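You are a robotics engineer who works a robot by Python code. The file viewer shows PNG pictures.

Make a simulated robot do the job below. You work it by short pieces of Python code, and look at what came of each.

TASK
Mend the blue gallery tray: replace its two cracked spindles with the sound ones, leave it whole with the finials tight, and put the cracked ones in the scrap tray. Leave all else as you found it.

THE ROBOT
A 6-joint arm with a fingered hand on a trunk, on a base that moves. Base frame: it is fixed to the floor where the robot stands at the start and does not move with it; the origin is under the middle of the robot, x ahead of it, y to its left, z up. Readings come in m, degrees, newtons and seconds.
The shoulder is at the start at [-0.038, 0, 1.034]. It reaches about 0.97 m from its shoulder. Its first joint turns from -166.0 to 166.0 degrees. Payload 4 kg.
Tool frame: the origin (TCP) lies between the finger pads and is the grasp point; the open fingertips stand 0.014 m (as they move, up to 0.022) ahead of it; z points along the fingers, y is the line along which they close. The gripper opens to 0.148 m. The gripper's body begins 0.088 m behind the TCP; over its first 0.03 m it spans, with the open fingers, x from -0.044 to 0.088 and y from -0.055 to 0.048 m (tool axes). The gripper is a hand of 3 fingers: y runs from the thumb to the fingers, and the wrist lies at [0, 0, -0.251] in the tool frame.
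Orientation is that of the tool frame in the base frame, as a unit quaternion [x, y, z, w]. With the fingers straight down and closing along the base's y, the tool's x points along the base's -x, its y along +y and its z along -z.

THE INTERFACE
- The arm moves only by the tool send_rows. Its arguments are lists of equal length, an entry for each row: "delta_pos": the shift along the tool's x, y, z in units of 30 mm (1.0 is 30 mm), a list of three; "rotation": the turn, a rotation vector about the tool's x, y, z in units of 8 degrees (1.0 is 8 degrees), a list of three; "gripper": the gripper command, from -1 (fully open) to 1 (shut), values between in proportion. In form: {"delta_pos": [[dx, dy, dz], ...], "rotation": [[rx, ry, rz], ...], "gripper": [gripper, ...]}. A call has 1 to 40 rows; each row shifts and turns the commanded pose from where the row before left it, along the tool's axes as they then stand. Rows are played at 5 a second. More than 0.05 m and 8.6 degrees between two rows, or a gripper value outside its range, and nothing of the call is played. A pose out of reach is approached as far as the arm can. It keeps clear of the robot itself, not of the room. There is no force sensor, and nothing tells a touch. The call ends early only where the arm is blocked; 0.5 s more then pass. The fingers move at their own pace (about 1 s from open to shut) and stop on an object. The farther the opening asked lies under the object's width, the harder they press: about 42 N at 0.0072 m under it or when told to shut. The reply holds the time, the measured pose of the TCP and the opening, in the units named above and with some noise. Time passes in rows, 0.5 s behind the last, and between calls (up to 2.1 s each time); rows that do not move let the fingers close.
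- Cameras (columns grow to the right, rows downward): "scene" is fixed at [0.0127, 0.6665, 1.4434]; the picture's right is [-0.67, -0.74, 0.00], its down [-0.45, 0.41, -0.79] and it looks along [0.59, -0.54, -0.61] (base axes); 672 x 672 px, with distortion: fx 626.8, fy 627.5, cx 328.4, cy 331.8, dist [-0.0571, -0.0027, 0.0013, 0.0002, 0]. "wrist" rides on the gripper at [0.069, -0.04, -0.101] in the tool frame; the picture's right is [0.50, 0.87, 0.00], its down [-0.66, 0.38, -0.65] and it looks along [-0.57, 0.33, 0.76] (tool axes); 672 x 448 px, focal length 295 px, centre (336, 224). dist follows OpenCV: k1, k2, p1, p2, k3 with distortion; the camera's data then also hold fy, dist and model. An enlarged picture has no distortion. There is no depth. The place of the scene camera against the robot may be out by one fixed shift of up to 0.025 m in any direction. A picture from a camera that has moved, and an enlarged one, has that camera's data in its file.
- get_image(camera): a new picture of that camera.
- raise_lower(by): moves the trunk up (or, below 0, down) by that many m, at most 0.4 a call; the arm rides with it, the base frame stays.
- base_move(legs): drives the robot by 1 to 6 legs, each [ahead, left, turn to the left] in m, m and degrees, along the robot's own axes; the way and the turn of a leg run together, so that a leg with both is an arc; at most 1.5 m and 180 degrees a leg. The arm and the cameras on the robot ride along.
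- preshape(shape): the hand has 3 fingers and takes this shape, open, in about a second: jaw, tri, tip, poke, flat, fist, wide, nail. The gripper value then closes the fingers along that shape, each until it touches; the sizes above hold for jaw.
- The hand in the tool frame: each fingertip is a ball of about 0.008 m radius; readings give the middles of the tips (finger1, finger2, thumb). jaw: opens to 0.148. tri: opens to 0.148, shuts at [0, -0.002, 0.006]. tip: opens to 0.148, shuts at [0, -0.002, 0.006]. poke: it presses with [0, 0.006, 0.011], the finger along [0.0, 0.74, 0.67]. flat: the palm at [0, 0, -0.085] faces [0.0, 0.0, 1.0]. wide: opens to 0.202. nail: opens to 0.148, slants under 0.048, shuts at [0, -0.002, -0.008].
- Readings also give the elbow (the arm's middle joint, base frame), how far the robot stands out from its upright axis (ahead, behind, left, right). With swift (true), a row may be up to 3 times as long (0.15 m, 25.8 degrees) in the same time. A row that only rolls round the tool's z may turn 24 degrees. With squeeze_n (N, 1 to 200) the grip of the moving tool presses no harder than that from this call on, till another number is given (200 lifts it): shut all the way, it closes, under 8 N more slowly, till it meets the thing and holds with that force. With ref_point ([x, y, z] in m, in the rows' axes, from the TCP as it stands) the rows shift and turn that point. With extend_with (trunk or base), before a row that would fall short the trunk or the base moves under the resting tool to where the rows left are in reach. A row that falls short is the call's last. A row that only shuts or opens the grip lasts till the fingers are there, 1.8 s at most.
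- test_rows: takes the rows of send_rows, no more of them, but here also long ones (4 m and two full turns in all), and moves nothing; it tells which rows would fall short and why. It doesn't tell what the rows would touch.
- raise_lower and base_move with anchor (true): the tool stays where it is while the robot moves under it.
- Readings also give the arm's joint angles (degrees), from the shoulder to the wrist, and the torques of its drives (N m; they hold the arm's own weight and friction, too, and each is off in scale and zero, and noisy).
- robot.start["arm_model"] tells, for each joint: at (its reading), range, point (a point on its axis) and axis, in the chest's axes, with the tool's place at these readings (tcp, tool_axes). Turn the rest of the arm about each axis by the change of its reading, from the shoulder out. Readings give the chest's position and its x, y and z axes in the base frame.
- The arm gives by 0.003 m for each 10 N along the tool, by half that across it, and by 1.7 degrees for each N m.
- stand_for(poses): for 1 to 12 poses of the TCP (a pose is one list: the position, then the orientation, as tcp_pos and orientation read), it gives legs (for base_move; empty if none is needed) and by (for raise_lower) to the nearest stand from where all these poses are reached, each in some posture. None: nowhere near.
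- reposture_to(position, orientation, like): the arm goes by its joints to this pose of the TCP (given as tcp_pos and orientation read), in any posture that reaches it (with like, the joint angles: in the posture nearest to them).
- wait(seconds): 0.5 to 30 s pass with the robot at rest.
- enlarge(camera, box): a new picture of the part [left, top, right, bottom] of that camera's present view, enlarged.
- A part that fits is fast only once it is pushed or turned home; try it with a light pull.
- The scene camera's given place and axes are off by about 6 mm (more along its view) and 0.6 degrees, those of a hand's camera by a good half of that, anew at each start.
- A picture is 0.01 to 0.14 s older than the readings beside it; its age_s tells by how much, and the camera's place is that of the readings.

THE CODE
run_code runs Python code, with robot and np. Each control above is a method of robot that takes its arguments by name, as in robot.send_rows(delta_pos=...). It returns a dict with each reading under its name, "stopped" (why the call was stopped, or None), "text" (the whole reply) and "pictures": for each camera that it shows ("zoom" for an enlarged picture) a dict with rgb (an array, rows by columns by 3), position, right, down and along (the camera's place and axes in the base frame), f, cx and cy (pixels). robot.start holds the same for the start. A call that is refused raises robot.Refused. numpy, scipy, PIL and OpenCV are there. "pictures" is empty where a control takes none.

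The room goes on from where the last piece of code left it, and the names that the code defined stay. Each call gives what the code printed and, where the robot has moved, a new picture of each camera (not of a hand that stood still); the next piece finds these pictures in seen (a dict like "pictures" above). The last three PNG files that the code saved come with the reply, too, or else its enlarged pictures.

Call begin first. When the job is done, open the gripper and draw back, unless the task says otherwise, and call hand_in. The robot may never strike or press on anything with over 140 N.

Request:
begin()

```text
The code runs in /workdir/runs/start0.
clock: 0.0
tcp_pos: [0.3601, -0.168, 1.0111]
orientation: [-0.001, 1.0, 0.0, -0.001]
opening: 0.1481
shape: jaw
fingertips: [[0.0703, 0.0411, 0.0059], [-0.0705, 0.0406, 0.0061], [-0.0001, -0.0818, 0.0059]]
joint angles: [25.7, 1.6, 0.0, 107.2, 5.2, 61.7, -117.8]
joint torques: [1.17, -12.68, -0.18, -5.83, -0.09, 0.02, 0.03]
elbow: [0.0757, -0.0212, 1.3962]
trunk travel left (down, up): [-0.185, 0.132]
robot x, y, heading: [-0.0006, 0.0025, -0.1]
stands out: [0.443, 0.311, 0.337, 0.26]
chest position: [-0.0674, 0.0006, 1.0403]
chest axes: [[0.9829, 0.0, -0.1841], [0.0, 1.0, 0.0], [0.1841, 0.0, 0.9829]]
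at 0 s; pictures: scene, wrist
```

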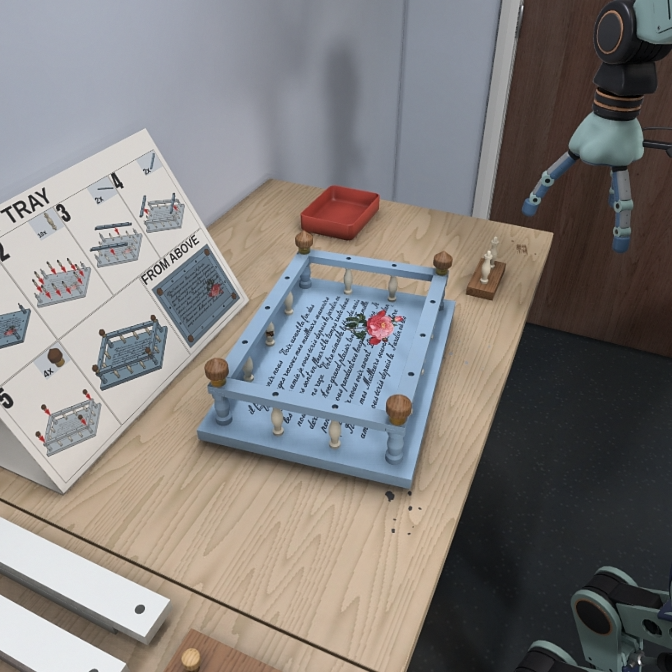

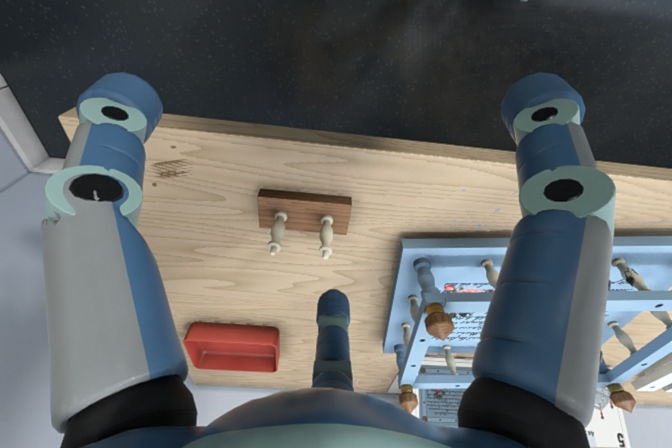

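```python
from PIL import Image
import json
print({k:v for k,v in robot.start.items() if k not in('pictures','text')})
for k,v in robot.start['pictures'].items():
    print(k,{a:b for a,b in v.items() if a!='rgb'})
def zoom(cam,box,name):
    r=robot.enlarge(camera=cam,box=box)
    p=r['pictures']['zoom']
    Image.fromarray(p['rgb']).save(name)
    return p
z1=zoom('scene',[0,120,260,380],'a.png')
z2=zoom('scene',[0,280,230,510],'b.png')
z3=zoom('scene',[185,215,475,505],'c.png')
```

```text
{'stopped': None, 'clock': 0.0, 'tcp_pos': [0.3601, -0.168, 1.0111], 'orientation': [-0.001, 1.0, 0.0, -0.001], 'opening': 0.1481, 'shape': 'jaw', 'fingertips': [[0.0703, 0.0411, 0.0059], [-0.0705, 0.0406, 0.0061], [-0.0001, -0.0818, 0.0059]], 'joint angles': [25.7, 1.6, 0.0, 107.2, 5.2, 61.7, -117.8], 'joint torques': [1.17, -12.68, -0.18, -5.83, -0.09, 0.02, 0.03], 'elbow': [0.0757, -0.0212, 1.3962], 'trunk travel left (down, up)': [-0.185, 0.132], 'robot x, y, heading': [-0.0006, 0.0025, -0.1], 'stands out': [0.443, 0.311, 0.337, 0.26], 'chest position': [-0.0674, 0.0006, 1.0403], 'chest axes': [[0.9829, 0.0, -0.1841], [0.0, 1.0, 0.0], [0.1841, 0.0, 0.9829]], 'arm_model': {'at': [25.73, 1.62, 0.0, 107.21, 5.2, 61.7, -117.82], 'range': [[-164.0, 164.0], [-84.0, 118.0], [0.0, 0.0], [2.0, 147.0], [-164.0, 164.0], [-115.0, 115.0], [-172.0, 172.0]], 'point': [[0.03, 0.0, -0.1675], [0.03, 0.0, 0.0], [0.0329, -0.0014, 0.1123], [0.0738, -0.0211, 0.3732], [0.1791, -0.0719, 0.3735], [0.3795, -0.1684, 0.2976], [0.3924, -0.1684, 0.2288]], 'axis': [[0.0, 0.0, -1.0], [0.4341, 0.9008, 0.0], [0.0, 0.0, 0.0], [0.4341, 0.9008, 0.0], [0.8526, -0.4109, -0.3227], [0.4587, 0.8844, 0.0858], [0.1839, 0.0, -0.9829]], 'slides': [False, False, False, False, False, False, False], 'tcp': [0.4256, -0.1684, 0.0512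], 'tool_axes': [[-0.9829, -0.0001, -0.1839], [-0.0001, 1.0, -0.0001], [0.1839, 0.0, -0.9829]]}}
scene {'position': array([0.0127, 0.6665, 1.4434]), 'right': array([-0.6748, -0.738 ,  0.    ]), 'down': array([-0.4498,  0.4112, -0.7929]), 'along': array([ 0.5851, -0.535 , -0.6094]), 'f': 626.8, 'cx': 328.4, 'cy': 331.8, 'fy': 627.5, 'dist': array([-0.0571, -0.0027,  0.0013,  0.0002,  0.    ]), 'model': 'radial', 'age_s': 0.039}
wrist {'position': array([ 0.2911, -0.2075,  1.1127]), 'right': array([-4.997e-01,  8.663e-01,  4.000e-04]), 'down': array([0.656 , 0.378 , 0.6532]), 'along': array([ 0.5657,  0.3266, -0.7572]), 'f': 295.3, 'cx': 336.0, 'cy': 224.0, 'age_s': 0.018}
at 0 s; pictures: a.png, b.png, c.png
```

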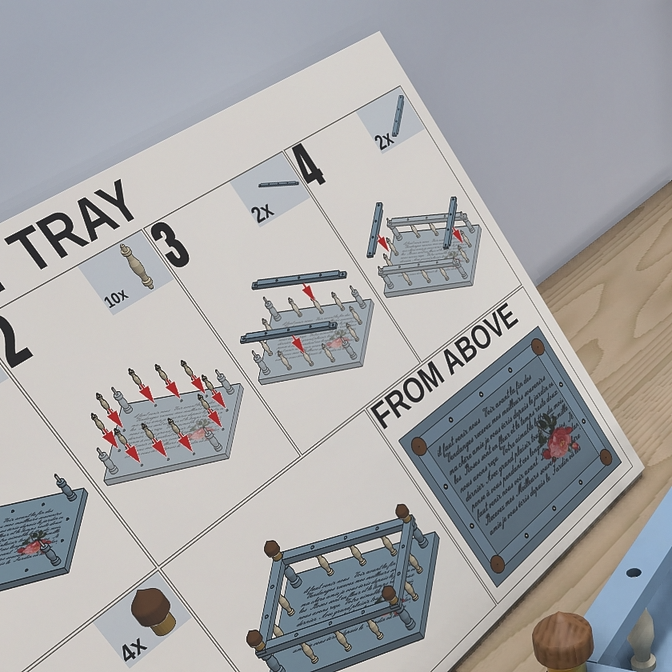

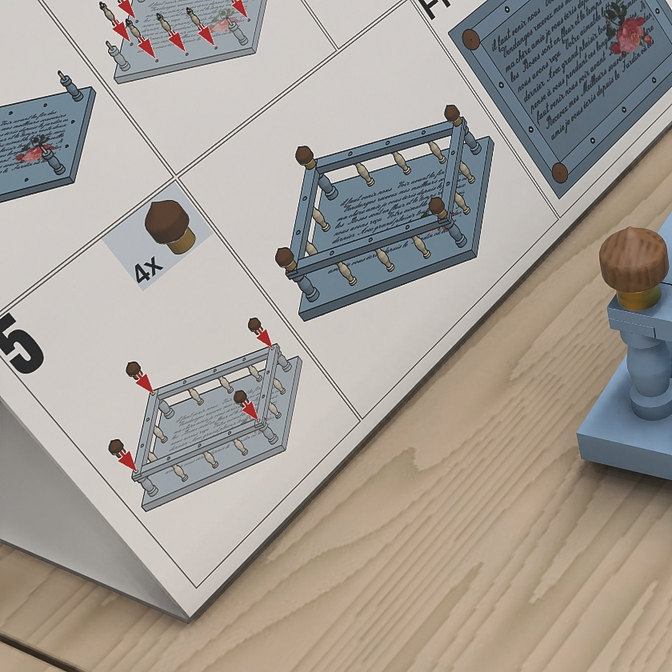

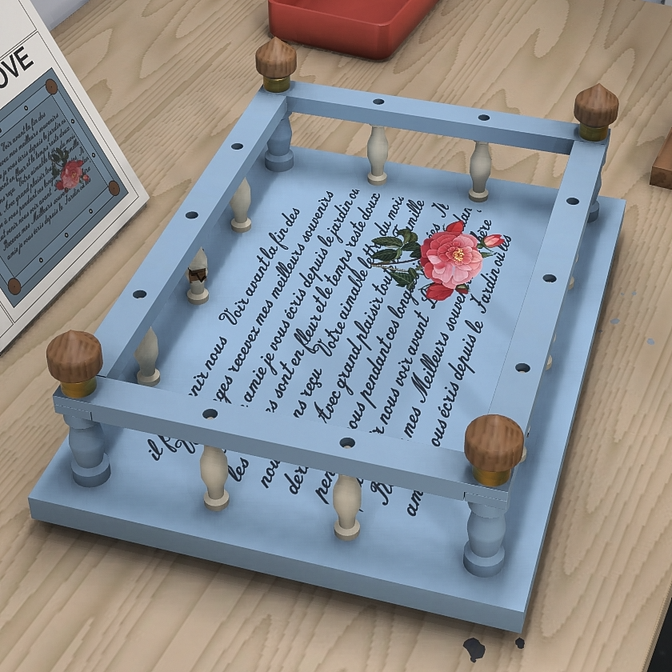

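```python
z1=zoom('scene',[190,345,302,457],'a.png')
z2=zoom('scene',[350,380,462,492],'b.png')
z3=zoom('wrist',[380,220,672,448],'c.png')
```

```text
at 0 s; pictures: a.png, b.png, c.png
```

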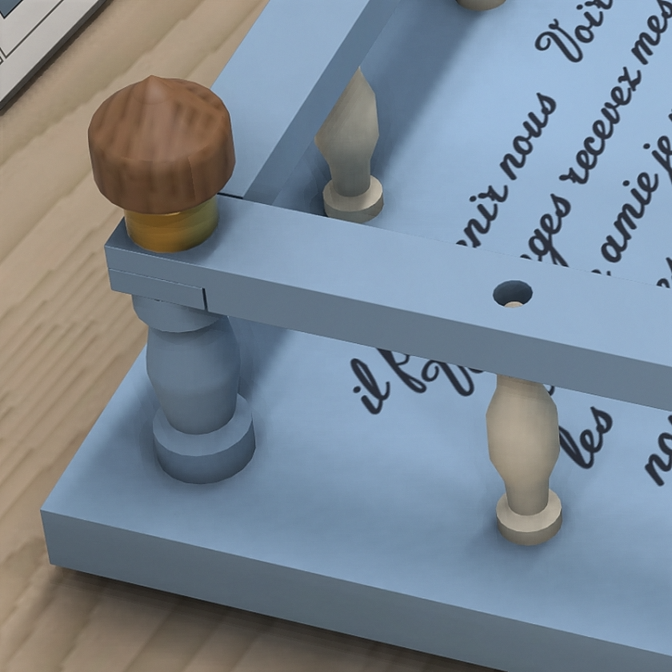

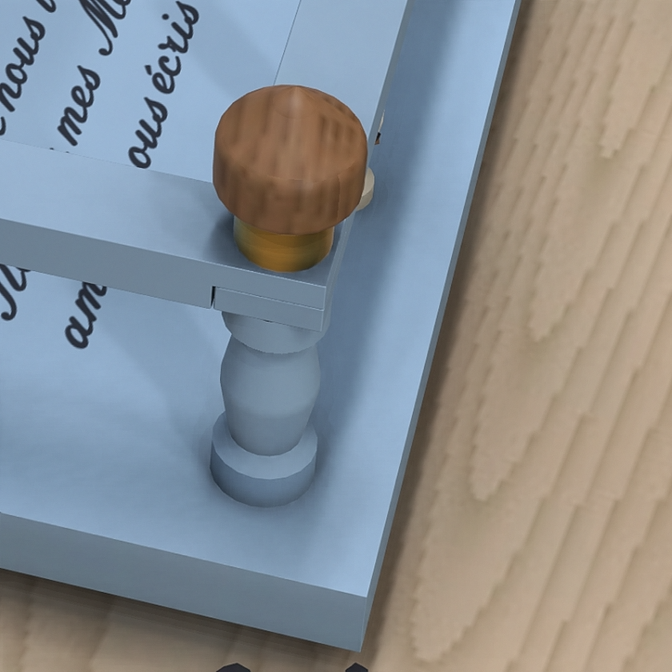

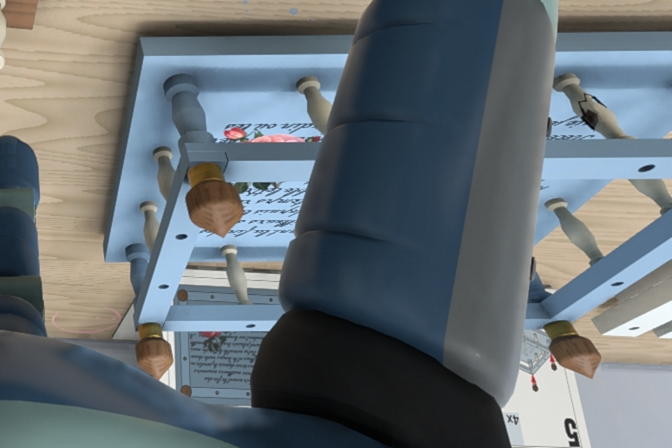

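```python
z1=zoom('scene',[240,220,370,350],'a.png')
z2=zoom('scene',[410,215,522,327],'b.png')
z3=zoom('wrist',[240,170,380,280],'c.png')
```

```text
at 0 s; pictures: a.png, b.png, c.png
```

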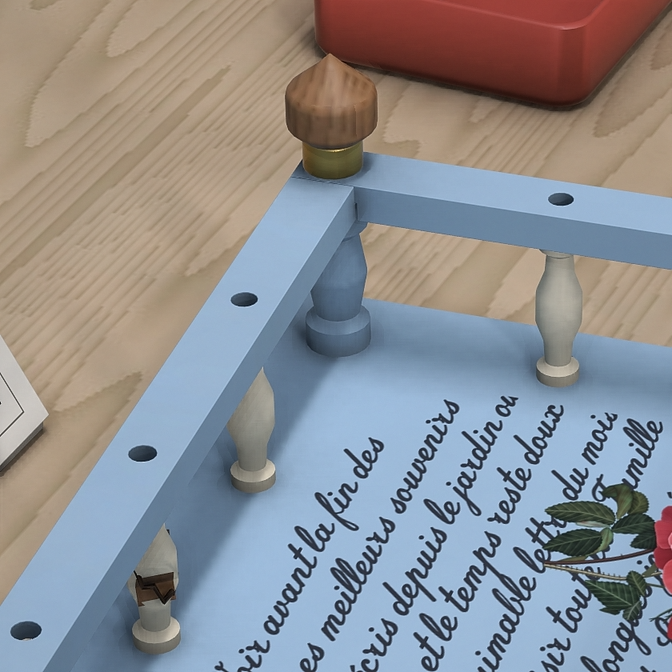

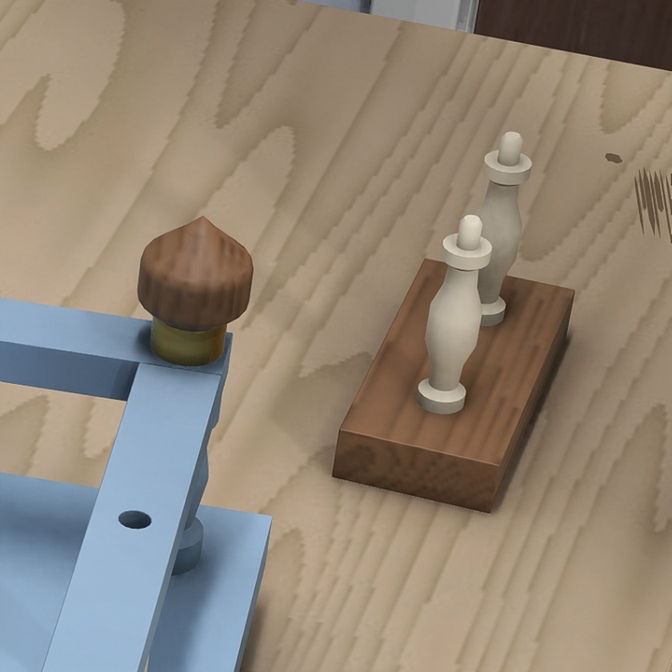

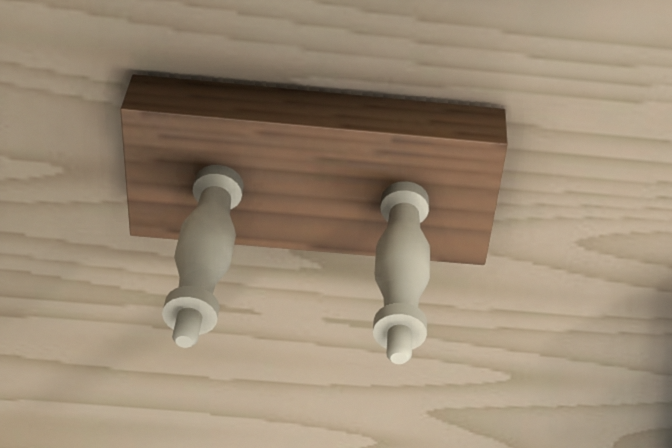

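```python
import cv2
from scipy.spatial.transform import Rotation as Rot
np.set_printoptions(precision=4,suppress=True,linewidth=150)
def ray(p,u,v):
    fy=p.get('fy',p['f'])
    x=(u-p['cx'])/p['f']; y=(v-p['cy'])/fy
    if p.get('dist') is not None and np.any(np.array(p['dist'])!=0):
        K=np.array([[p['f'],0,p['cx']],[0,fy,p['cy']],[0,0,1.]])
        x,y=cv2.undistortPoints(np.array([[[u,v]]],float),K,np.array(p['dist'],float))[0,0]
    d=np.array(p['along'])+x*np.array(p['right'])+y*np.array(p['down'])
    return np.array(p['position'],float),d/np.linalg.norm(d)
def proj(p,X):
    X=np.atleast_2d(np.array(X,float))-np.array(p['position'])
    c=np.stack([X@np.array(p['right']),X@np.array(p['down']),X@np.array(p['along'])],1)
    fy=p.get('fy',p['f'])
    K=np.array([[p['f'],0,p['cx']],[0,fy,p['cy']],[0,0,1.]])
    d=p.get('dist'); d=np.zeros(5) if d is None else np.array(d,float)
    return cv2.projectPoints(c,np.zeros(3),np.zeros(3),K,d)[0][:,0]
def tri(obs):
    A=np.zeros((3,3));b=np.zeros(3);rs=[]
    for p,u,v in obs:
        o,d=ray(p,u,v);M=np.eye(3)-np.outer(d,d);A+=M;b+=M@o;rs.append((o,M))
    X=np.linalg.solve(A,b)
    return X,np.array([np.linalg.norm(M@(X-o)) for o,M in rs])
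def onz(p,u,v,z):
    o,d=ray(p,u,v);return o+d*(z-o[2])/d[2]
def info(p): return {a:b for a,b in p.items() if a!='rgb'}
print(info(z2),info(z3))
S0=robot.start['pictures']['scene'];W0=robot.start['pictures']['wrist']
print('spare near top',tri([(z2,471,217),(z3,399,358)]))
print('spare far top',tri([(z2,511,134),(z3,184,342)]))
print('block corner',tri([(z2,500,465),(z3,507,143)]))
print('block corner bot',tri([(z2,491,512),(z3,505,109)]))
print('finial',tri([(z2,203,217),(W0,442,341)]))
print('tray corner',tri([(z2,271,517),(W0,402,247)]))
print('table corner',tri([(S0,553,233),(W0,59,117)]))
```

```text
{'position': array([0.0127, 0.6665, 1.4434]), 'right': array([-0.6748, -0.738 ,  0.    ]), 'down': array([-0.4498,  0.4112, -0.7929]), 'along': array([ 0.5851, -0.535 , -0.6094]), 'f': 3711.8, 'cx': -483.9, 'cy': 698.6, 'age_s': 0.039} {'position': array([ 0.2911, -0.2075,  1.1127]), 'right': array([-0.4997,  0.8663,  0.0004]), 'down': array([0.656 , 0.378 , 0.6532]), 'along': array([ 0.5657,  0.3266, -0.7572]), 'f': 1202.5, 'cx': 441.9, 'cy': 219.9, 'age_s': 0.018}
spare near top (array([ 0.4784, -0.1141,  0.9299]), array([0.0078, 0.0078]))
spare far top (array([ 0.498 , -0.159 ,  0.9302]), array([0.0079, 0.0079]))
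block corner (array([ 0.4477, -0.1006,  0.8729]), array([0.0064, 0.0064]))
block corner bot (array([ 0.4477, -0.1004,  0.8577]), array([0.0062, 0.0062]))
finial (array([0.4764, 0.0116, 0.9796]), array([0.0078, 0.0078]))
tray corner (array([ 0.4661, -0.0233,  0.881 ]), array([0.0075, 0.0075]))
table corner (array([ 0.4982, -0.3652,  0.8647]), array([0.0066, 0.0066]))
at 0 s; pictures: none, as the robot has not moved
```

```python
zt=0.865
for n,(u,v,z) in dict(finNR=(443.8,251,0.985),finFR=(304,229.5,0.985),finFL=(215.3,357.5,0.985),finNL=(399,394.5,0.985),
   scrap=(340,205,0.89),tabNR=(553,233,zt),tabFR=(272,179,zt),tabNL=(418,642,zt),tabL2=(0,500,zt),man1=(62,492,zt),man2=(248,300,zt),
   trayNL=(410,488,zt),trayFL=(198,439,zt),white=(150,645,zt),white2=(0,540,zt),knob=(191,660,0.89),wood=(192,630,0.88)).items():
    print(n,onz(S0,u,v,z))
q=[0,1,0,0]
print(robot.stand_for(poses=[[0.48,0.01,0.96]+q,[0.48,0.30,0.96]+q,[0.69,0.30,0.96]+q,[0.69,0.0,0.96]+q,[0.69,0.30,1.05]+q,[0.49,-0.16,0.9]+q,[0.7,-0.2,0.92]+q,[0.6,0.45,0.87]+q]))
```

```text
finNR [0.4817 0.0114 0.985 ]
finFR [0.667  0.1187 0.985 ]
finFL [0.5045 0.3918 0.985 ]
finNL [0.3216 0.2824 0.985 ]
scrap [ 0.8314 -0.1131  0.89  ]
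tabNR [ 0.5066 -0.3716  0.865 ]
tabFR [ 1.0657 -0.1257  0.865 ]
tabNL [0.1631 0.4161 0.865 ]
tabL2 [0.5892 0.647  0.865 ]
man1 [0.5522 0.588  0.865 ]
man2 [0.7186 0.1979 0.865 ]
trayNL [0.2882 0.2878 0.865 ]
trayFL [0.5163 0.4256 0.865 ]
white [0.3283 0.6025 0.865 ]
white2 [0.536  0.6666 0.865 ]
knob [0.2791 0.5853 0.89  ]
wood [0.3066 0.5679 0.88  ]
{'stopped': None, 'text': 'legs: [[0.225, 0.075, 0.0]]\nby: 0.0', 'legs': [[0.225, 0.075, 0.0]], 'by': 0.0, 'pictures': {}}
at 0 s; pictures: scene, wrist
```

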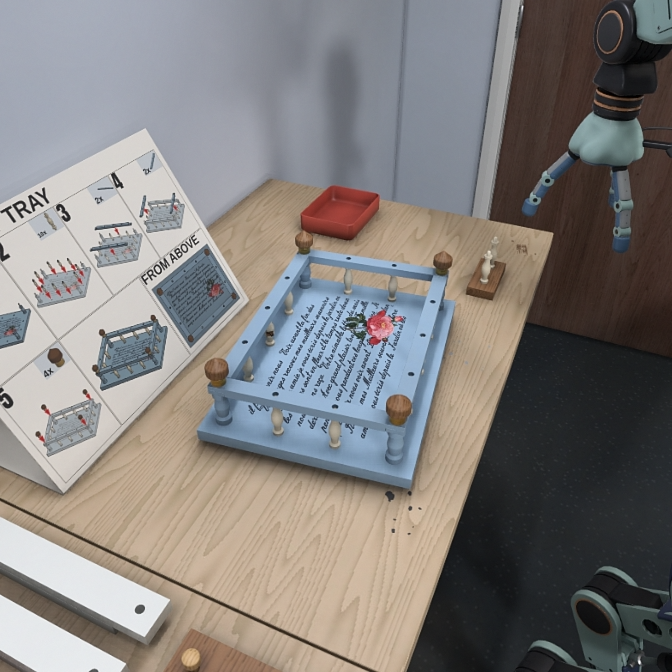

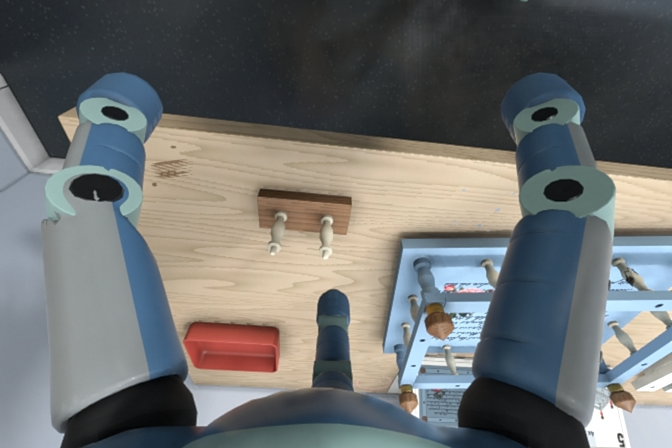

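```python
def Rdown(yaw):
    # yaw=0: start orientation; positive = counter-clockwise seen from above
    return Rot.from_euler('z',yaw,degrees=True)*Rot.from_quat([0,1,0,0])
def P(p,yaw): return [float(a) for a in p]+[float(a) for a in Rdown(yaw).as_quat()]
fin=[(0.48,0.011),(0.667,0.119),(0.505,0.39),(0.32,0.28)]
poses=[P([x,y,0.96],0) for x,y in fin]+[P([x,y,1.03],0) for x,y in fin]+[P([0.49,-0.16,0.9],0)]
print(robot.stand_for(poses=poses)['text'])
print(robot.stand_for(poses=poses+[P([0.8,-0.11,0.93],0)])['text'])
z1=zoom('scene',[450,450,672,672],'a.png')
```

```text
legs: [[0.15, 0.075, 0.0]]
by: 0.1
legs: [[0.225, 0.0, 0.0]]
by: 0.0
at 0 s; pictures: scene, wrist, a.png
```

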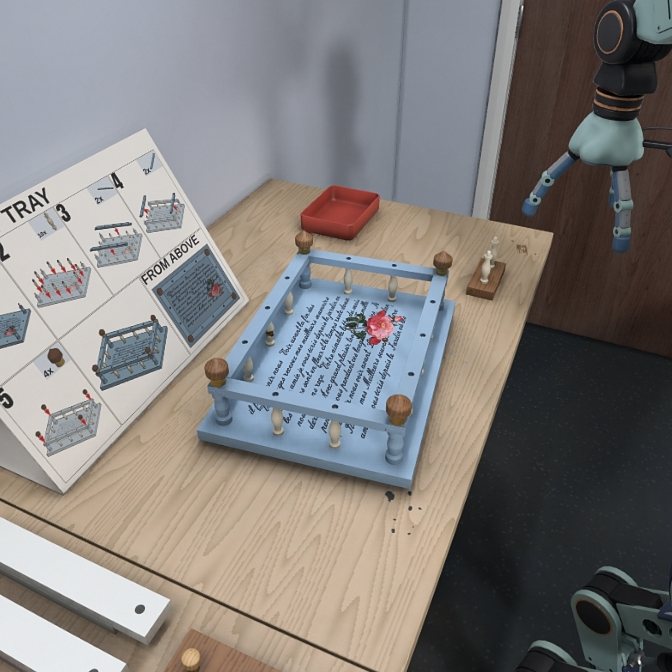

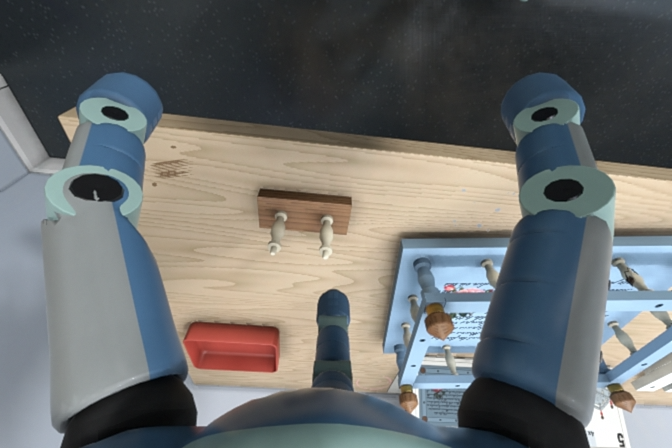

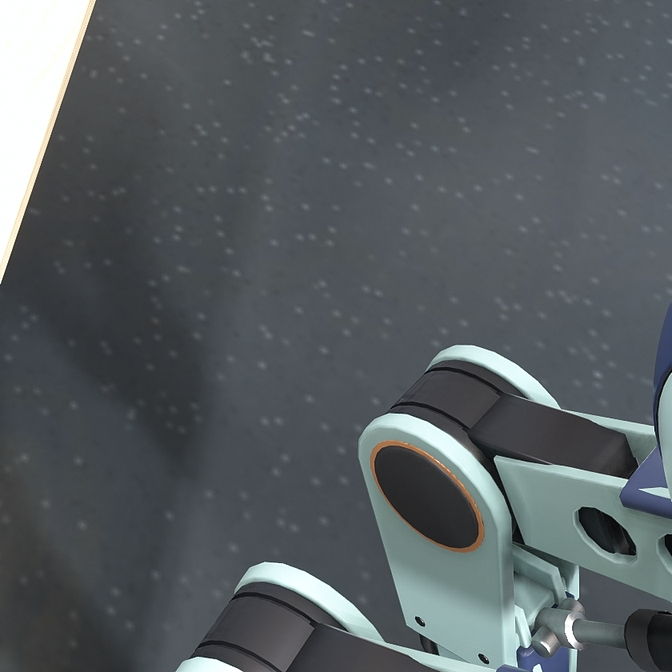

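```python
class St: pass
st=St(); st.g=-1.0; st.last=None; st.log=[]
def meas(r):
    return np.array(r['tcp_pos'],float),Rot.from_quat(r['orientation'])
def sync(r):
    st.p,st.R=meas(r); st.last=r
def yawof(R):
    M=(R*Rot.from_quat([0,1,0,0]).inv()).as_matrix(); return np.degrees(np.arctan2(M[1,0],M[0,0]))
def show(r,tag=''):
    p,R=meas(r)
    print(tag,'t',r['clock'],'p',p,'err_mm',np.round((p-st.p)*1000,1),'rerr',np.round((R*st.R.inv()).as_rotvec(degrees=True),2),'yaw %.1f'%yawof(R),'open',r['opening'],'q',r['joint angles'],'stop',r['stopped'])
def plan(p0,R0,p1,R1,step=0.03,astep=8.0,n=None):
    p1=np.array(p1,float)
    rv=(R0.inv()*R1).as_rotvec()
    if n is None: n=max(1,int(np.ceil(np.linalg.norm(p1-p0)/step-1e-9)),int(np.ceil(np.degrees(np.linalg.norm(rv))/astep-1e-9)))
    dp=[];ro=[];R=R0
    for i in range(n):
        dp.append((R.inv().apply((p1-p0)/n)/0.03).tolist()); ro.append((np.degrees(rv)/n/8).tolist())
        R=R*Rot.from_rotvec(rv/n)
    return dp,ro
def send(dp,ro,gs,**kw):
    r=None
    for i in range(0,len(dp),40):
        r=robot.send_rows(delta_pos=dp[i:i+40],rotation=ro[i:i+40],gripper=[float(g) for g in gs[i:i+40]],**kw)
        for d,o in zip(dp[i:i+40],ro[i:i+40]):
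            st.p=st.p+st.R.apply(np.array(d)*0.03); st.R=st.R*Rot.from_rotvec(np.array(o)*8,degrees=True)
        st.g=gs[min(i+39,len(gs)-1)]; st.last=r
        if r['stopped']:
            print('STOPPED',r['stopped']); show(r); sync(r); raise RuntimeError('stopped')
    return r
def move(p=None,R=None,g=None,step=0.03,astep=8.0,hold=0,quiet=False,**kw):
    p=st.p if p is None else p; R=st.R if R is None else R; g=st.g if g is None else g
    dp,ro=plan(st.p,st.R,p,R,step,astep)
    dp+=[[0,0,0]]*hold; ro+=[[0,0,0]]*hold
    r=send(dp,ro,[g]*len(dp),**kw)
    if not quiet: show(r)
    return r
def test(p,R):
    dp,ro=plan(st.p,st.R,p,R,0.045,8.0)
    return robot.test_rows(delta_pos=dp,rotation=ro,gripper=[st.g]*len(dp))['text']
r=robot.raise_lower(by=0.12); print(r['text']); sync(r)
r=move([0.36,-0.1,1.13],Rdown(-30))
print(r['text'])
r=move(R=Rdown(-130))
print(r['text'])
```

```text
clock: 2.0
tcp_pos: [0.3587, -0.1683, 1.1303]
orientation: [-0.001, 1.0, 0.0, 0.0]
opening: 0.1481
shape: jaw
fingertips: [[0.0703, 0.0411, 0.0059], [-0.0705, 0.0406, 0.0061], [-0.0001, -0.0818, 0.0059]]
joint angles: [25.7, 3.5, 0.0, 112.2, 2.6, 59.7, -116.9]
joint torques: [0.8, -11.16, -0.05, -6.05, -0.03, 0.03, -0.01]
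elbow: [0.0755, -0.0262, 1.5221]
trunk travel left (down, up): [-0.305, 0.012]
robot x, y, heading: [-0.0006, 0.0025, -0.1]
stands out: [0.441, 0.26, 0.338, 0.26]
chest position: [-0.0446, -0.0001, 1.1611]
chest axes: [[0.996, 0.0, -0.0889], [0.0, 1.0, 0.0], [0.0889, 0.0, 0.996]]
 t 3.3 p [ 0.3623 -0.0993  1.1306] err_mm [2.3 0.7 0.6] rerr [-0.19  0.17 -0.02] yaw -30.0 open 0.1481 q [15.6, 0.4, 0.0, 115.7, 1.3, 59.0, -76.0] stop None
clock: 3.3
tcp_pos: [0.3623, -0.0993, 1.1306]
orientation: [0.259, 0.966, -0.002, -0.001]
opening: 0.1481
shape: jaw
fingertips: [[0.0703, 0.0411, 0.0059], [-0.0705, 0.0406, 0.0061], [-0.0001, -0.0818, 0.0059]]
joint angles: [15.6, 0.4, 0.0, 115.7, 1.3, 59.0, -76.0]
joint torques: [0.62, -10.34, -0.17, -5.83, -0.04, 0.12, 0.05]
elbow: [0.0611, -0.0115, 1.5265]
joints allow a turn about the tool's z of: [250.0, -90.0]
trunk travel left (down, up): [-0.305, 0.012]
robot x, y, heading: [-0.0006, 0.0025, -0.1]
stands out: [0.454, 0.26, 0.338, 0.26]
chest position: [-0.0421, 0.0004, 1.1612]
chest axes: [[0.9959, 0.0, -0.0902], [0.0, 1.0, -0.0001], [0.0902, 0.0001, 0.9959]]
 t 6.2 p [ 0.3621 -0.0999  1.1323] err_mm [2.1 0.1 2.3] rerr [ 0.01  0.26 -0.2 ] yaw -130.2 open 0.1481 q [15.9, 0.3, 0.0, 115.6, 1.6, 59.4, 23.6] stop None
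clock: 6.2
tcp_pos: [0.3621, -0.0999, 1.1323]
orientation: [0.907, 0.421, -0.002, -0.001]
opening: 0.1481
shape: jaw
fingertips: [[0.0703, 0.0411, 0.0059], [-0.0705, 0.0406, 0.0061], [-0.0001, -0.0818, 0.0059]]
joint angles: [15.9, 0.3, 0.0, 115.6, 1.6, 59.4, 23.6]
joint torques: [0.67, -10.42, -0.15, -5.5, -0.01, -0.05, -0.03]
elbow: [0.0611, -0.0115, 1.5265]
joints allow a turn about the tool's z of: [150.0, -190.0]
trunk travel left (down, up): [-0.305, 0.012]
robot x, y, heading: [-0.0006, 0.0025, -0.1]
stands out: [0.45, 0.26, 0.337, 0.26]
chest position: [-0.0422, 0.0003, 1.1612]
chest axes: [[0.9959, 0.0, -0.0901], [0.0, 1.0, 0.0], [0.0901, 0.0, 0.9959]]
at 6 s; pictures: scene, wrist
```

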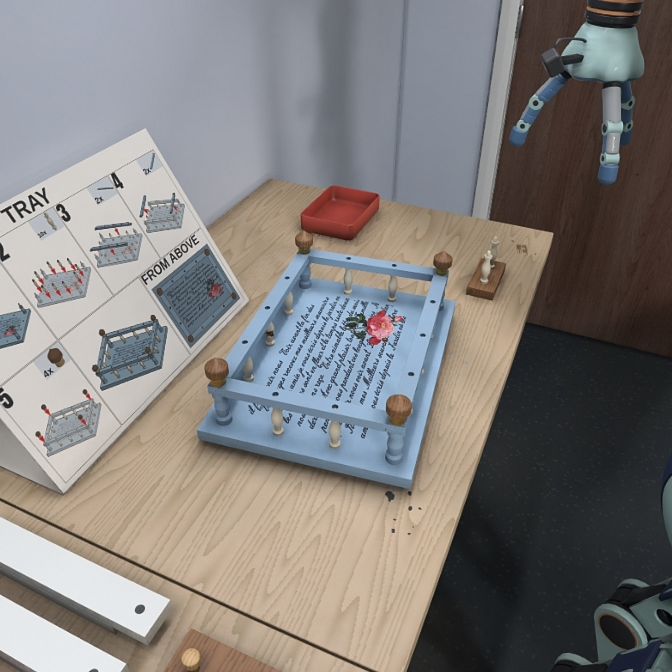

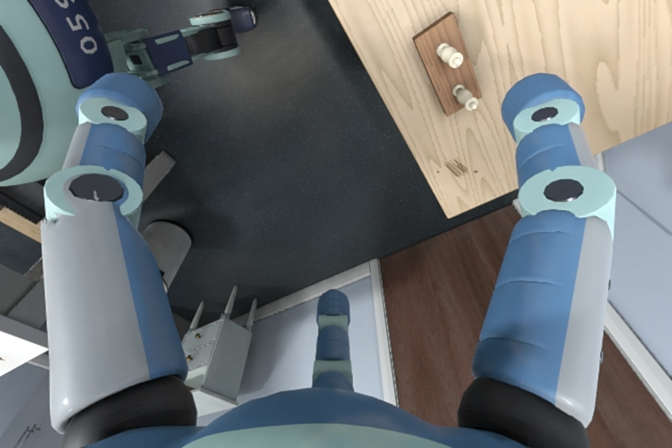

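```python
for i in range(5):
    r=robot.wait(seconds=0.5); show(r); print(r['chest position'],r['robot x, y, heading'])
r=move([0.30,-0.03,1.13],Rdown(-215))
print(r['text'])
```

```text
t 6.7 p [ 0.362  -0.0998  1.1323] err_mm [2.  0.2 2.3] rerr [ 0.11  0.3  -0.1 ] yaw -130.1 open 0.1481 q [15.9, 0.3, 0.0, 115.7, 1.6, 59.3, 23.4] stop None
[-0.0422, 0.0003, 1.1612] [-0.0006, 0.0025, -0.1]
 t 7.2 p [ 0.3621 -0.0998  1.1323] err_mm [2.1 0.2 2.3] rerr [ 0.11  0.3  -0.05] yaw -130.0 open 0.1481 q [15.9, 0.3, 0.0, 115.7, 1.6, 59.3, 23.4] stop None
[-0.0422, 0.0003, 1.1612] [-0.0006, 0.0025, -0.1]
 t 7.7 p [ 0.3621 -0.0998  1.1323] err_mm [2.1 0.2 2.3] rerr [ 0.11  0.3  -0.05] yaw -130.0 open 0.1481 q [15.9, 0.3, 0.0, 115.6, 1.6, 59.3, 23.4] stop None
[-0.0422, 0.0003, 1.1612] [-0.0006, 0.0025, -0.1]
 t 8.2 p [ 0.3621 -0.0998  1.1323] err_mm [2.1 0.2 2.3] rerr [ 0.11  0.3  -0.05] yaw -130.0 open 0.1481 q [15.9, 0.3, 0.0, 115.6, 1.6, 59.3, 23.4] stop None
[-0.0422, 0.0003, 1.1612] [-0.0006, 0.0025, -0.1]
 t 8.8 p [ 0.3621 -0.0998  1.1323] err_mm [2.1 0.2 2.3] rerr [ 0.11  0.3  -0.05] yaw -130.0 open 0.1481 q [15.9, 0.3, 0.0, 115.6, 1.6, 59.3, 23.4] stop None
[-0.0422, 0.0003, 1.1612] [-0.0006, 0.0025, -0.1]
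 t 11.3 p [ 0.3016 -0.0302  1.1312] err_mm [ 1.6 -0.2  1.2] rerr [-0.29 -0.15 -0.53] yaw 144.5 open 0.1481 q [5.7, -10.7, 0.0, 127.9, 0.4, 57.4, 119.6] stop None
clock: 11.3
tcp_pos: [0.3016, -0.0302, 1.1312]
orientation: [0.952, -0.305, 0.002, 0.002]
opening: 0.1481
shape: jaw
fingertips: [[0.0703, 0.0411, 0.0059], [-0.0705, 0.0406, 0.0061], [-0.0001, -0.0818, 0.0059]]
joint angles: [5.7, -10.7, 0.0, 127.9, 0.4, 57.4, 119.6]
joint torques: [0.89, -6.86, -0.13, -6.01, 0.04, 0.03, 0.02]
elbow: [-0.0111, 0.0009, 1.5369]
joints allow a turn about the tool's z of: [50.0, -290.0]
trunk travel left (down, up): [-0.305, 0.012]
robot x, y, heading: [-0.0006, 0.0025, -0.1]
stands out: [0.41, 0.26, 0.338, 0.26]
chest position: [-0.0424, 0.0004, 1.1612]
chest axes: [[0.9959, 0.0, -0.09], [0.0, 1.0, -0.0001], [0.09, 0.0001, 0.9959]]
at 11 s; pictures: scene, wrist
```

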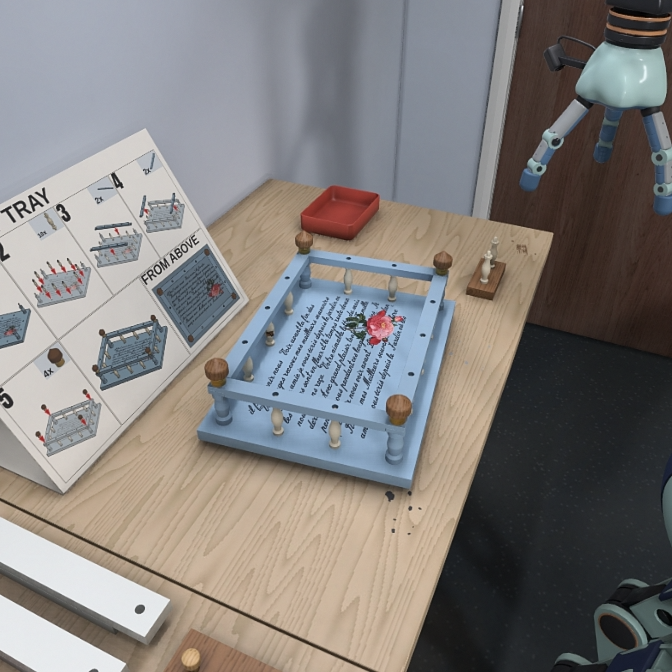

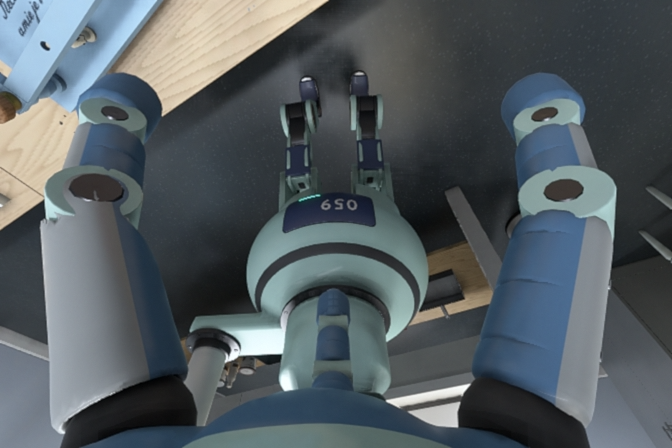

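```python
W=seen['wrist']
for uv in [(328,0),(165,123),(0,232)]:
    X=onz(W,*uv,0.862); print(X, X[0]*0.917+X[1]*0.4)
for z in (0.7,0.8,0.9):
    print(z,onz(W,335,192,z),onz(W,247,275,z),onz(W,428,275,z))
print('feet',onz(W,308,76,0.03),onz(W,360,71,0.03))
print('mast',[onz(W,190,325,z) for z in (0.9,1.0,1.1)])
```

```text
[ 0.3586 -0.0273  0.862 ] 0.31790728258622014
[0.254  0.1937 0.862 ] 0.31040164191921626
[0.1014 0.5575 0.862 ] 0.316014118242295
0.7 [ 0.0167 -0.001   0.7   ] [-0.2369  0.2701  0.7   ] [-0.2869 -0.2323  0.7   ]
0.8 [ 0.085  -0.0076  0.8   ] [-0.1209  0.2125  0.8   ] [-0.1615 -0.1954  0.8   ]
0.9 [ 0.1533 -0.0142  0.9   ] [-0.005  0.155  0.9  ] [-0.0362 -0.1586  0.9   ]
feet [0.0908 0.0931 0.03  ] [ 0.0892 -0.1018  0.03  ]
mast [array([-0.1512,  0.3205,  0.9   ]), array([0.0088, 0.2132, 1.    ]), array([0.1688, 0.1058, 1.1   ])]
at 11 s; pictures: none, as the robot has not moved
```

```python
r=move([0.33,-0.03,1.15],Rdown(-30))
r=robot.base_move(legs=[[0,0,24],[0.09,-0.02,0]]); print(r['text']); sync(r)
```

```text
t 13.4 p [ 0.3113 -0.0321  1.1373] err_mm [-18.7  -2.1 -12.7] rerr [  0.43  -0.55 120.16] yaw 90.2 open 0.1481 q [6.5, -9.5, 0.0, 125.3, 1.4, 59.1, 172.7] stop None
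clock: 16.3
tcp_pos: [0.3886, 0.1125, 1.139]
orientation: [0.838, -0.546, -0.004, -0.003]
opening: 0.1481
shape: jaw
fingertips: [[0.0703, 0.0411, 0.0059], [-0.0705, 0.0406, 0.0061], [-0.0001, -0.0818, 0.0059]]
joint angles: [6.5, -9.5, 0.0, 125.3, 1.3, 59.1, 172.7]
joint torques: [0.36, -7.89, 0.14, -5.69, -0.09, 0.01, 0.03]
elbow: [0.087, 0.0203, 1.5321]
trunk travel left (down, up): [-0.305, 0.012]
robot x, y, heading: [0.0873, 0.0165, 23.4]
stands out: [0.402, 0.26, 0.338, 0.26]
chest position: [0.0509, -0.0002, 1.1611]
chest axes: [[0.9126, 0.3988, -0.0898], [-0.4004, 0.9163, 0.0], [0.0823, 0.036, 0.996]]
at 16 s; pictures: scene, wrist
```

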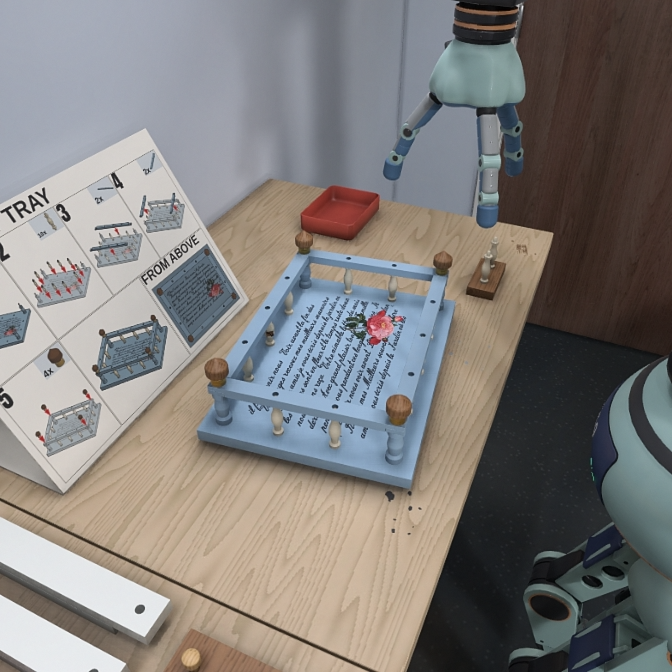

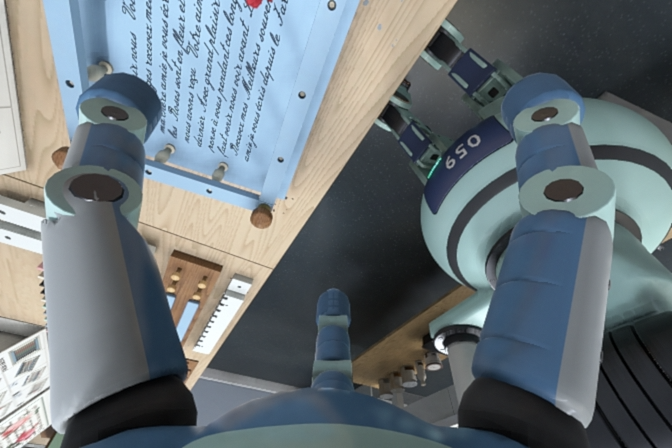

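```python
def unwrap_from(r):
    q=r['joint angles']; az=r['robot x, y, heading'][2]-q[0]
    y0=-90-q[6]+az
    y=yawof(Rot.from_quat(r['orientation']))
    return y+360*np.round((y0-y)/360)
def sync(r):
    st.p,st.R=meas(r); st.last=r; st.yaw=unwrap_from(r)
    st.tilt=(st.R*Rdown(st.yaw).inv()).as_rotvec(degrees=True)
sync(st.last); print(st.yaw,st.tilt)
def Rof(yaw,tilt): return Rot.from_rotvec(np.array(tilt,float),degrees=True)*Rdown(yaw)
def rows_for(wps,step,astep):
    # wps: list of (p,yaw,tilt,g,hold)
    dp=[];ro=[];gs=[]
    p,yaw,tilt,R=st.p.copy(),st.yaw,np.array(st.tilt,float),st.R
    for p1,y1,t1,g,hold in wps:
        p1=np.array(p1,float);t1=np.array(t1,float)
        n=max(1,int(np.ceil(np.linalg.norm(p1-p)/step-1e-6)),int(np.ceil(np.hypot(y1-yaw,np.linalg.norm(t1-tilt))/astep-1e-6)))
        for i in range(1,n+1):
            Rn=Rof(yaw+(y1-yaw)*i/n,tilt+(t1-tilt)*i/n)
            dp.append((R.inv().apply((p1-p)/n)/0.03).tolist()); ro.append(((R.inv()*Rn).as_rotvec(degrees=True)/8).tolist()); gs.append(g); R=Rn
        for i in range(hold): dp.append([0,0,0]);ro.append([0,0,0]);gs.append(g)
        p,yaw,tilt=p1,y1,t1
    return dp,ro,gs,yaw,tilt
def go(p=None,yaw=None,tilt=None,g=None,step=0.03,astep=8.0,hold=0,quiet=False,tol=0.008,**kw):
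    p=st.p if p is None else p; yaw=st.yaw if yaw is None else yaw; tilt=st.tilt if tilt is None else tilt; g=st.g if g is None else g
    dp,ro,gs,y,t=rows_for([(p,yaw,tilt,g,hold)],step,astep)
    r=send(dp,ro,gs,**kw); st.yaw=y; st.tilt=t
    if not quiet: show(r)
    pm,Rm=meas(r)
    if np.linalg.norm(pm-st.p)>tol or np.degrees((Rm*st.R.inv()).magnitude())>4:
        print(r['text']); show(r,'SHORT'); sync(r); raise RuntimeError('short')
    return r
def gtest(p,yaw,tilt=(0,0,0)):
    dp,ro,gs,y,t=rows_for([(p,yaw,tilt,st.g,0)],0.15,25)
    return robot.test_rows(delta_pos=dp,rotation=ro,gripper=gs)['text']
shots={}
def snap(name,cam='wrist',save=None):
    r=robot.get_image(camera=cam); p=dict(r['pictures'][cam]); p['tcp']=meas(r) if 'tcp_pos' in r else meas(st.last)
    shots[name]=p
    if save: Image.fromarray(p['rgb']).save(save)
    return p
go([0.42,0.15,1.13],yaw=0,tilt=[0,0,0],hold=3)
r=robot.get_image(camera='wrist'); print(r['text'])
```

```text
-246.17242622268586 [ 0.5382  0.1963 -0.0002]
 t 23.1 p [0.4193 0.1495 1.1302] err_mm [-0.7 -0.5  0.2] rerr [-0.   -0.11 -0.11] yaw -0.1 open 0.1481 q [1.6, -2.7, 0.0, 119.5, 0.0, 58.0, -67.8] stop None
taken
at 23 s; pictures: scene, wrist
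```

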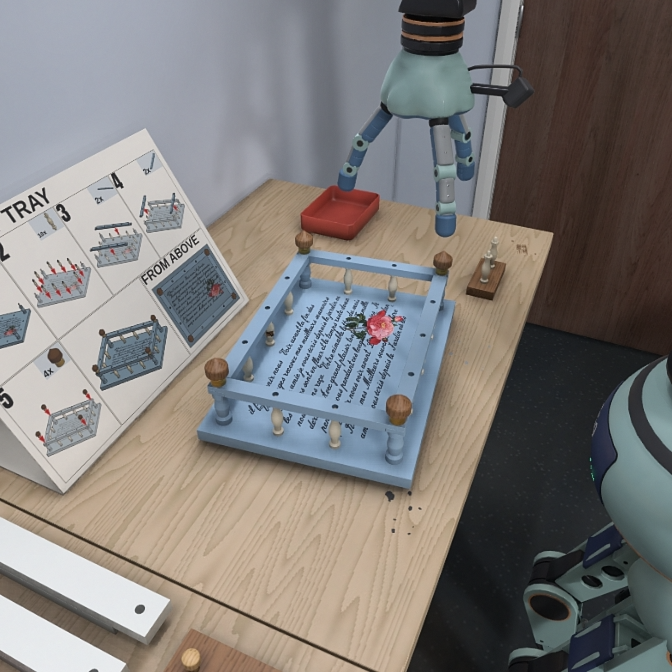

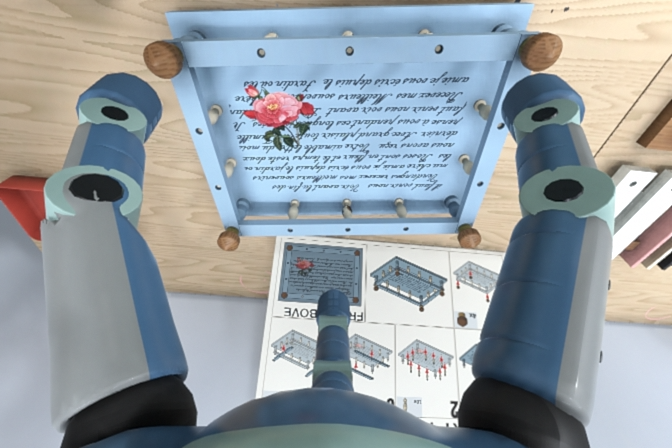

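```python
go([0.50,0.27,1.13],yaw=0,hold=2)
p=zoom('wrist',[150,170,570,448],'a.png'); Image.fromarray(p['rgb']).rotate(180).save('a.png')
go([0.30,0.09,1.04],yaw=0,hold=2)
p=zoom('wrist',[150,60,540,320],'b.png'); Image.fromarray(p['rgb']).rotate(180).save('b.png')
```

```text
t 24.7 p [0.5016 0.2693 1.1278] err_mm [ 1.6 -0.7 -2.2] rerr [ 0.    0.   -0.23] yaw -0.2 open 0.1481 q [-8.0, 15.5, 0.0, 95.2, -1.0, 64.3, -57.7] stop None
 t 27.1 p [0.3078 0.0983 1.0423] err_mm [7.8 8.3 2.3] rerr [-0.11  0.11 -0.23] yaw -0.2 open 0.1481 q [3.3, -11.8, 0.0, 146.8, 0.3, 39.9, -69.7] stop None
clock: 27.1
tcp_pos: [0.3078, 0.0983, 1.0423]
orientation: [0.002, 1.0, -0.001, -0.001]
opening: 0.1481
shape: jaw
fingertips: [[0.0703, 0.0411, 0.0059], [-0.0705, 0.0406, 0.0061], [-0.0001, -0.0818, 0.0059]]
joint angles: [3.3, -11.8, 0.0, 146.8, 0.3, 39.9, -69.7]
joint torques: [-0.18, -5.23, -0.11, -4.68, -0.15, 0.12, 0.04]
elbow: [0.0751, 0.0127, 1.5358]
out of reach, approached as far as the arm can: row 10 (row 10: joint 3 at its end (1 is at the shoulder); short by 0.011 m and 0.0 degrees)
joints allow a turn about the tool's z of: [240.0, -100.0]
trunk travel left (down, up): [-0.305, 0.012]
robot x, y, heading: [0.0875, 0.0166, 23.4]
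stands out: [0.324, 0.26, 0.338, 0.26]
chest position: [0.0531, 0.0001, 1.1601]
chest axes: [[0.9126, 0.3987, -0.0903], [-0.4004, 0.9163, 0.0], [0.0827, 0.0362, 0.9959]]
SHORT t 27.1 p [0.3078 0.0983 1.0423] err_mm [7.8 8.3 2.3] rerr [-0.11  0.11 -0.23] yaw -0.2 open 0.1481 q [3.3, -11.8, 0.0, 146.8, 0.3, 39.9, -69.7] stop None
Traceback (most recent call last):
  File "code12", line 4, in <module>
    go([0.30,0.09,1.04],yaw=0,hold=2)
    ~~^^^^^^^^^^^^^^^^^^^^^^^^^^^^^^^
  File "code11", line 32, in go
    print(r['text']); show(r,'SHORT'); sync(r); raise RuntimeError('short')
                                                ^^^^^^^^^^^^^^^^^^^^^^^^^^^
RuntimeError: short
at 27 s; pictures: scene, wrist, a.png
```

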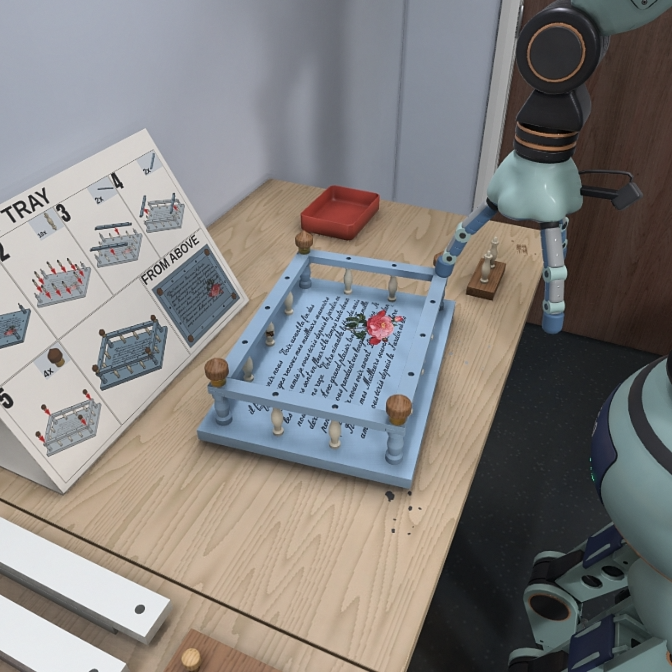

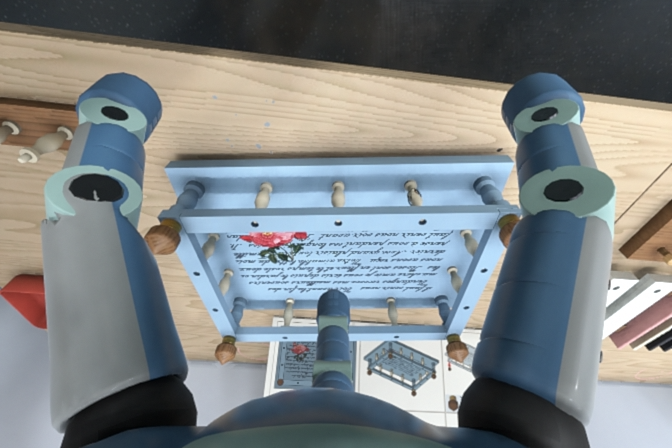

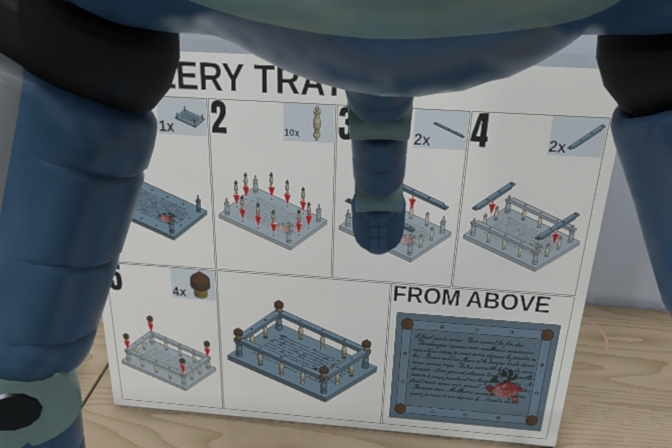

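```python
p=zoom('wrist',[150,120,520,367],'b.png'); Image.fromarray(p['rgb']).rotate(180).save('b.png')
def settle():
    r=robot.wait(seconds=0.5); st.last=r; return r
def zsnap(name,box,save=None):
    r=robot.enlarge(camera='wrist',box=[float(b) for b in box]); p=dict(r['pictures']['zoom']); p['tcp']=meas(st.last)
    shots[name]=p
    if save: Image.fromarray(p['rgb']).save(save)
    return p
C=np.array([0.493,0.2,0.94])
def look_at(X,yaw,h,fwd=0.0):
    # put TCP h above X; camera looks along azimuth yaw+30
    a=np.radians(yaw+30); return np.array([X[0]-fwd*np.cos(a),X[1]-fwd*np.sin(a),X[2]+h])
views=[(0,0.14,0.08),(60,0.14,0.08),(-50,0.14,0.08),(-100,0.14,0.08),(-150,0.14,0.06),(-200,0.14,0.06)]
ims=[]
for i,(y,h,f) in enumerate(views):
    go(look_at(C,y,h,f),yaw=y,hold=2); settle()
    p=snap('cal%d'%i); ims.append(p['rgb'])
Image.fromarray(np.vstack([np.hstack(ims[0:2]),np.hstack(ims[2:4]),np.hstack(ims[4:6])])).save('c.png')
```

```text
t 28.5 p [0.4235 0.1581 1.0788] err_mm [-0.2 -1.9 -1.2] rerr [-0.34  0.23  0.23] yaw 0.2 open 0.1481 q [0.5, 2.6, 0.0, 122.5, -0.2, 50.2, -67.1] stop None
 t 31.1 p [0.492  0.1179 1.0789] err_mm [-1.  -2.1 -1.1] rerr [-0.16  0.13  0.16] yaw 60.2 open 0.1481 q [9.5, 9.5, 0.0, 113.0, 0.9, 52.6, -136.6] stop None
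 t 34.9 p [0.4184 0.2255 1.0789] err_mm [ 0.6 -1.9 -1.1] rerr [-0.41  0.13  0.05] yaw -49.9 open 0.1481 q [-9.2, 6.2, 0.0, 117.8, -1.3, 51.5, -6.4] stop None
 t 37.4 p [0.4658 0.2736 1.0802] err_mm [ 0.2 -1.6  0.2] rerr [-0.03  0.06  0.18] yaw -99.8 open 0.1481 q [-10.9, 14.7, 0.0, 105.1, -1.2, 55.3, 45.1] stop None
 t 39.8 p [0.5229 0.2509 1.0788] err_mm [-0.1 -1.1 -1.2] rerr [-0.    0.33  0.02] yaw -150.0 open 0.1481 q [-4.8, 19.9, 0.0, 97.0, -0.3, 58.5, 88.6] stop None
 t 42.3 p [0.5507 0.2098 1.0802] err_mm [-1.4 -0.6  0.2] rerr [-0.41  0.21  0.08] yaw 160.1 open 0.1481 q [0.8, 20.9, 0.0, 95.2, -0.2, 59.1, 133.0] stop None
at 43 s; pictures: scene, wrist, b.png, c.png
```

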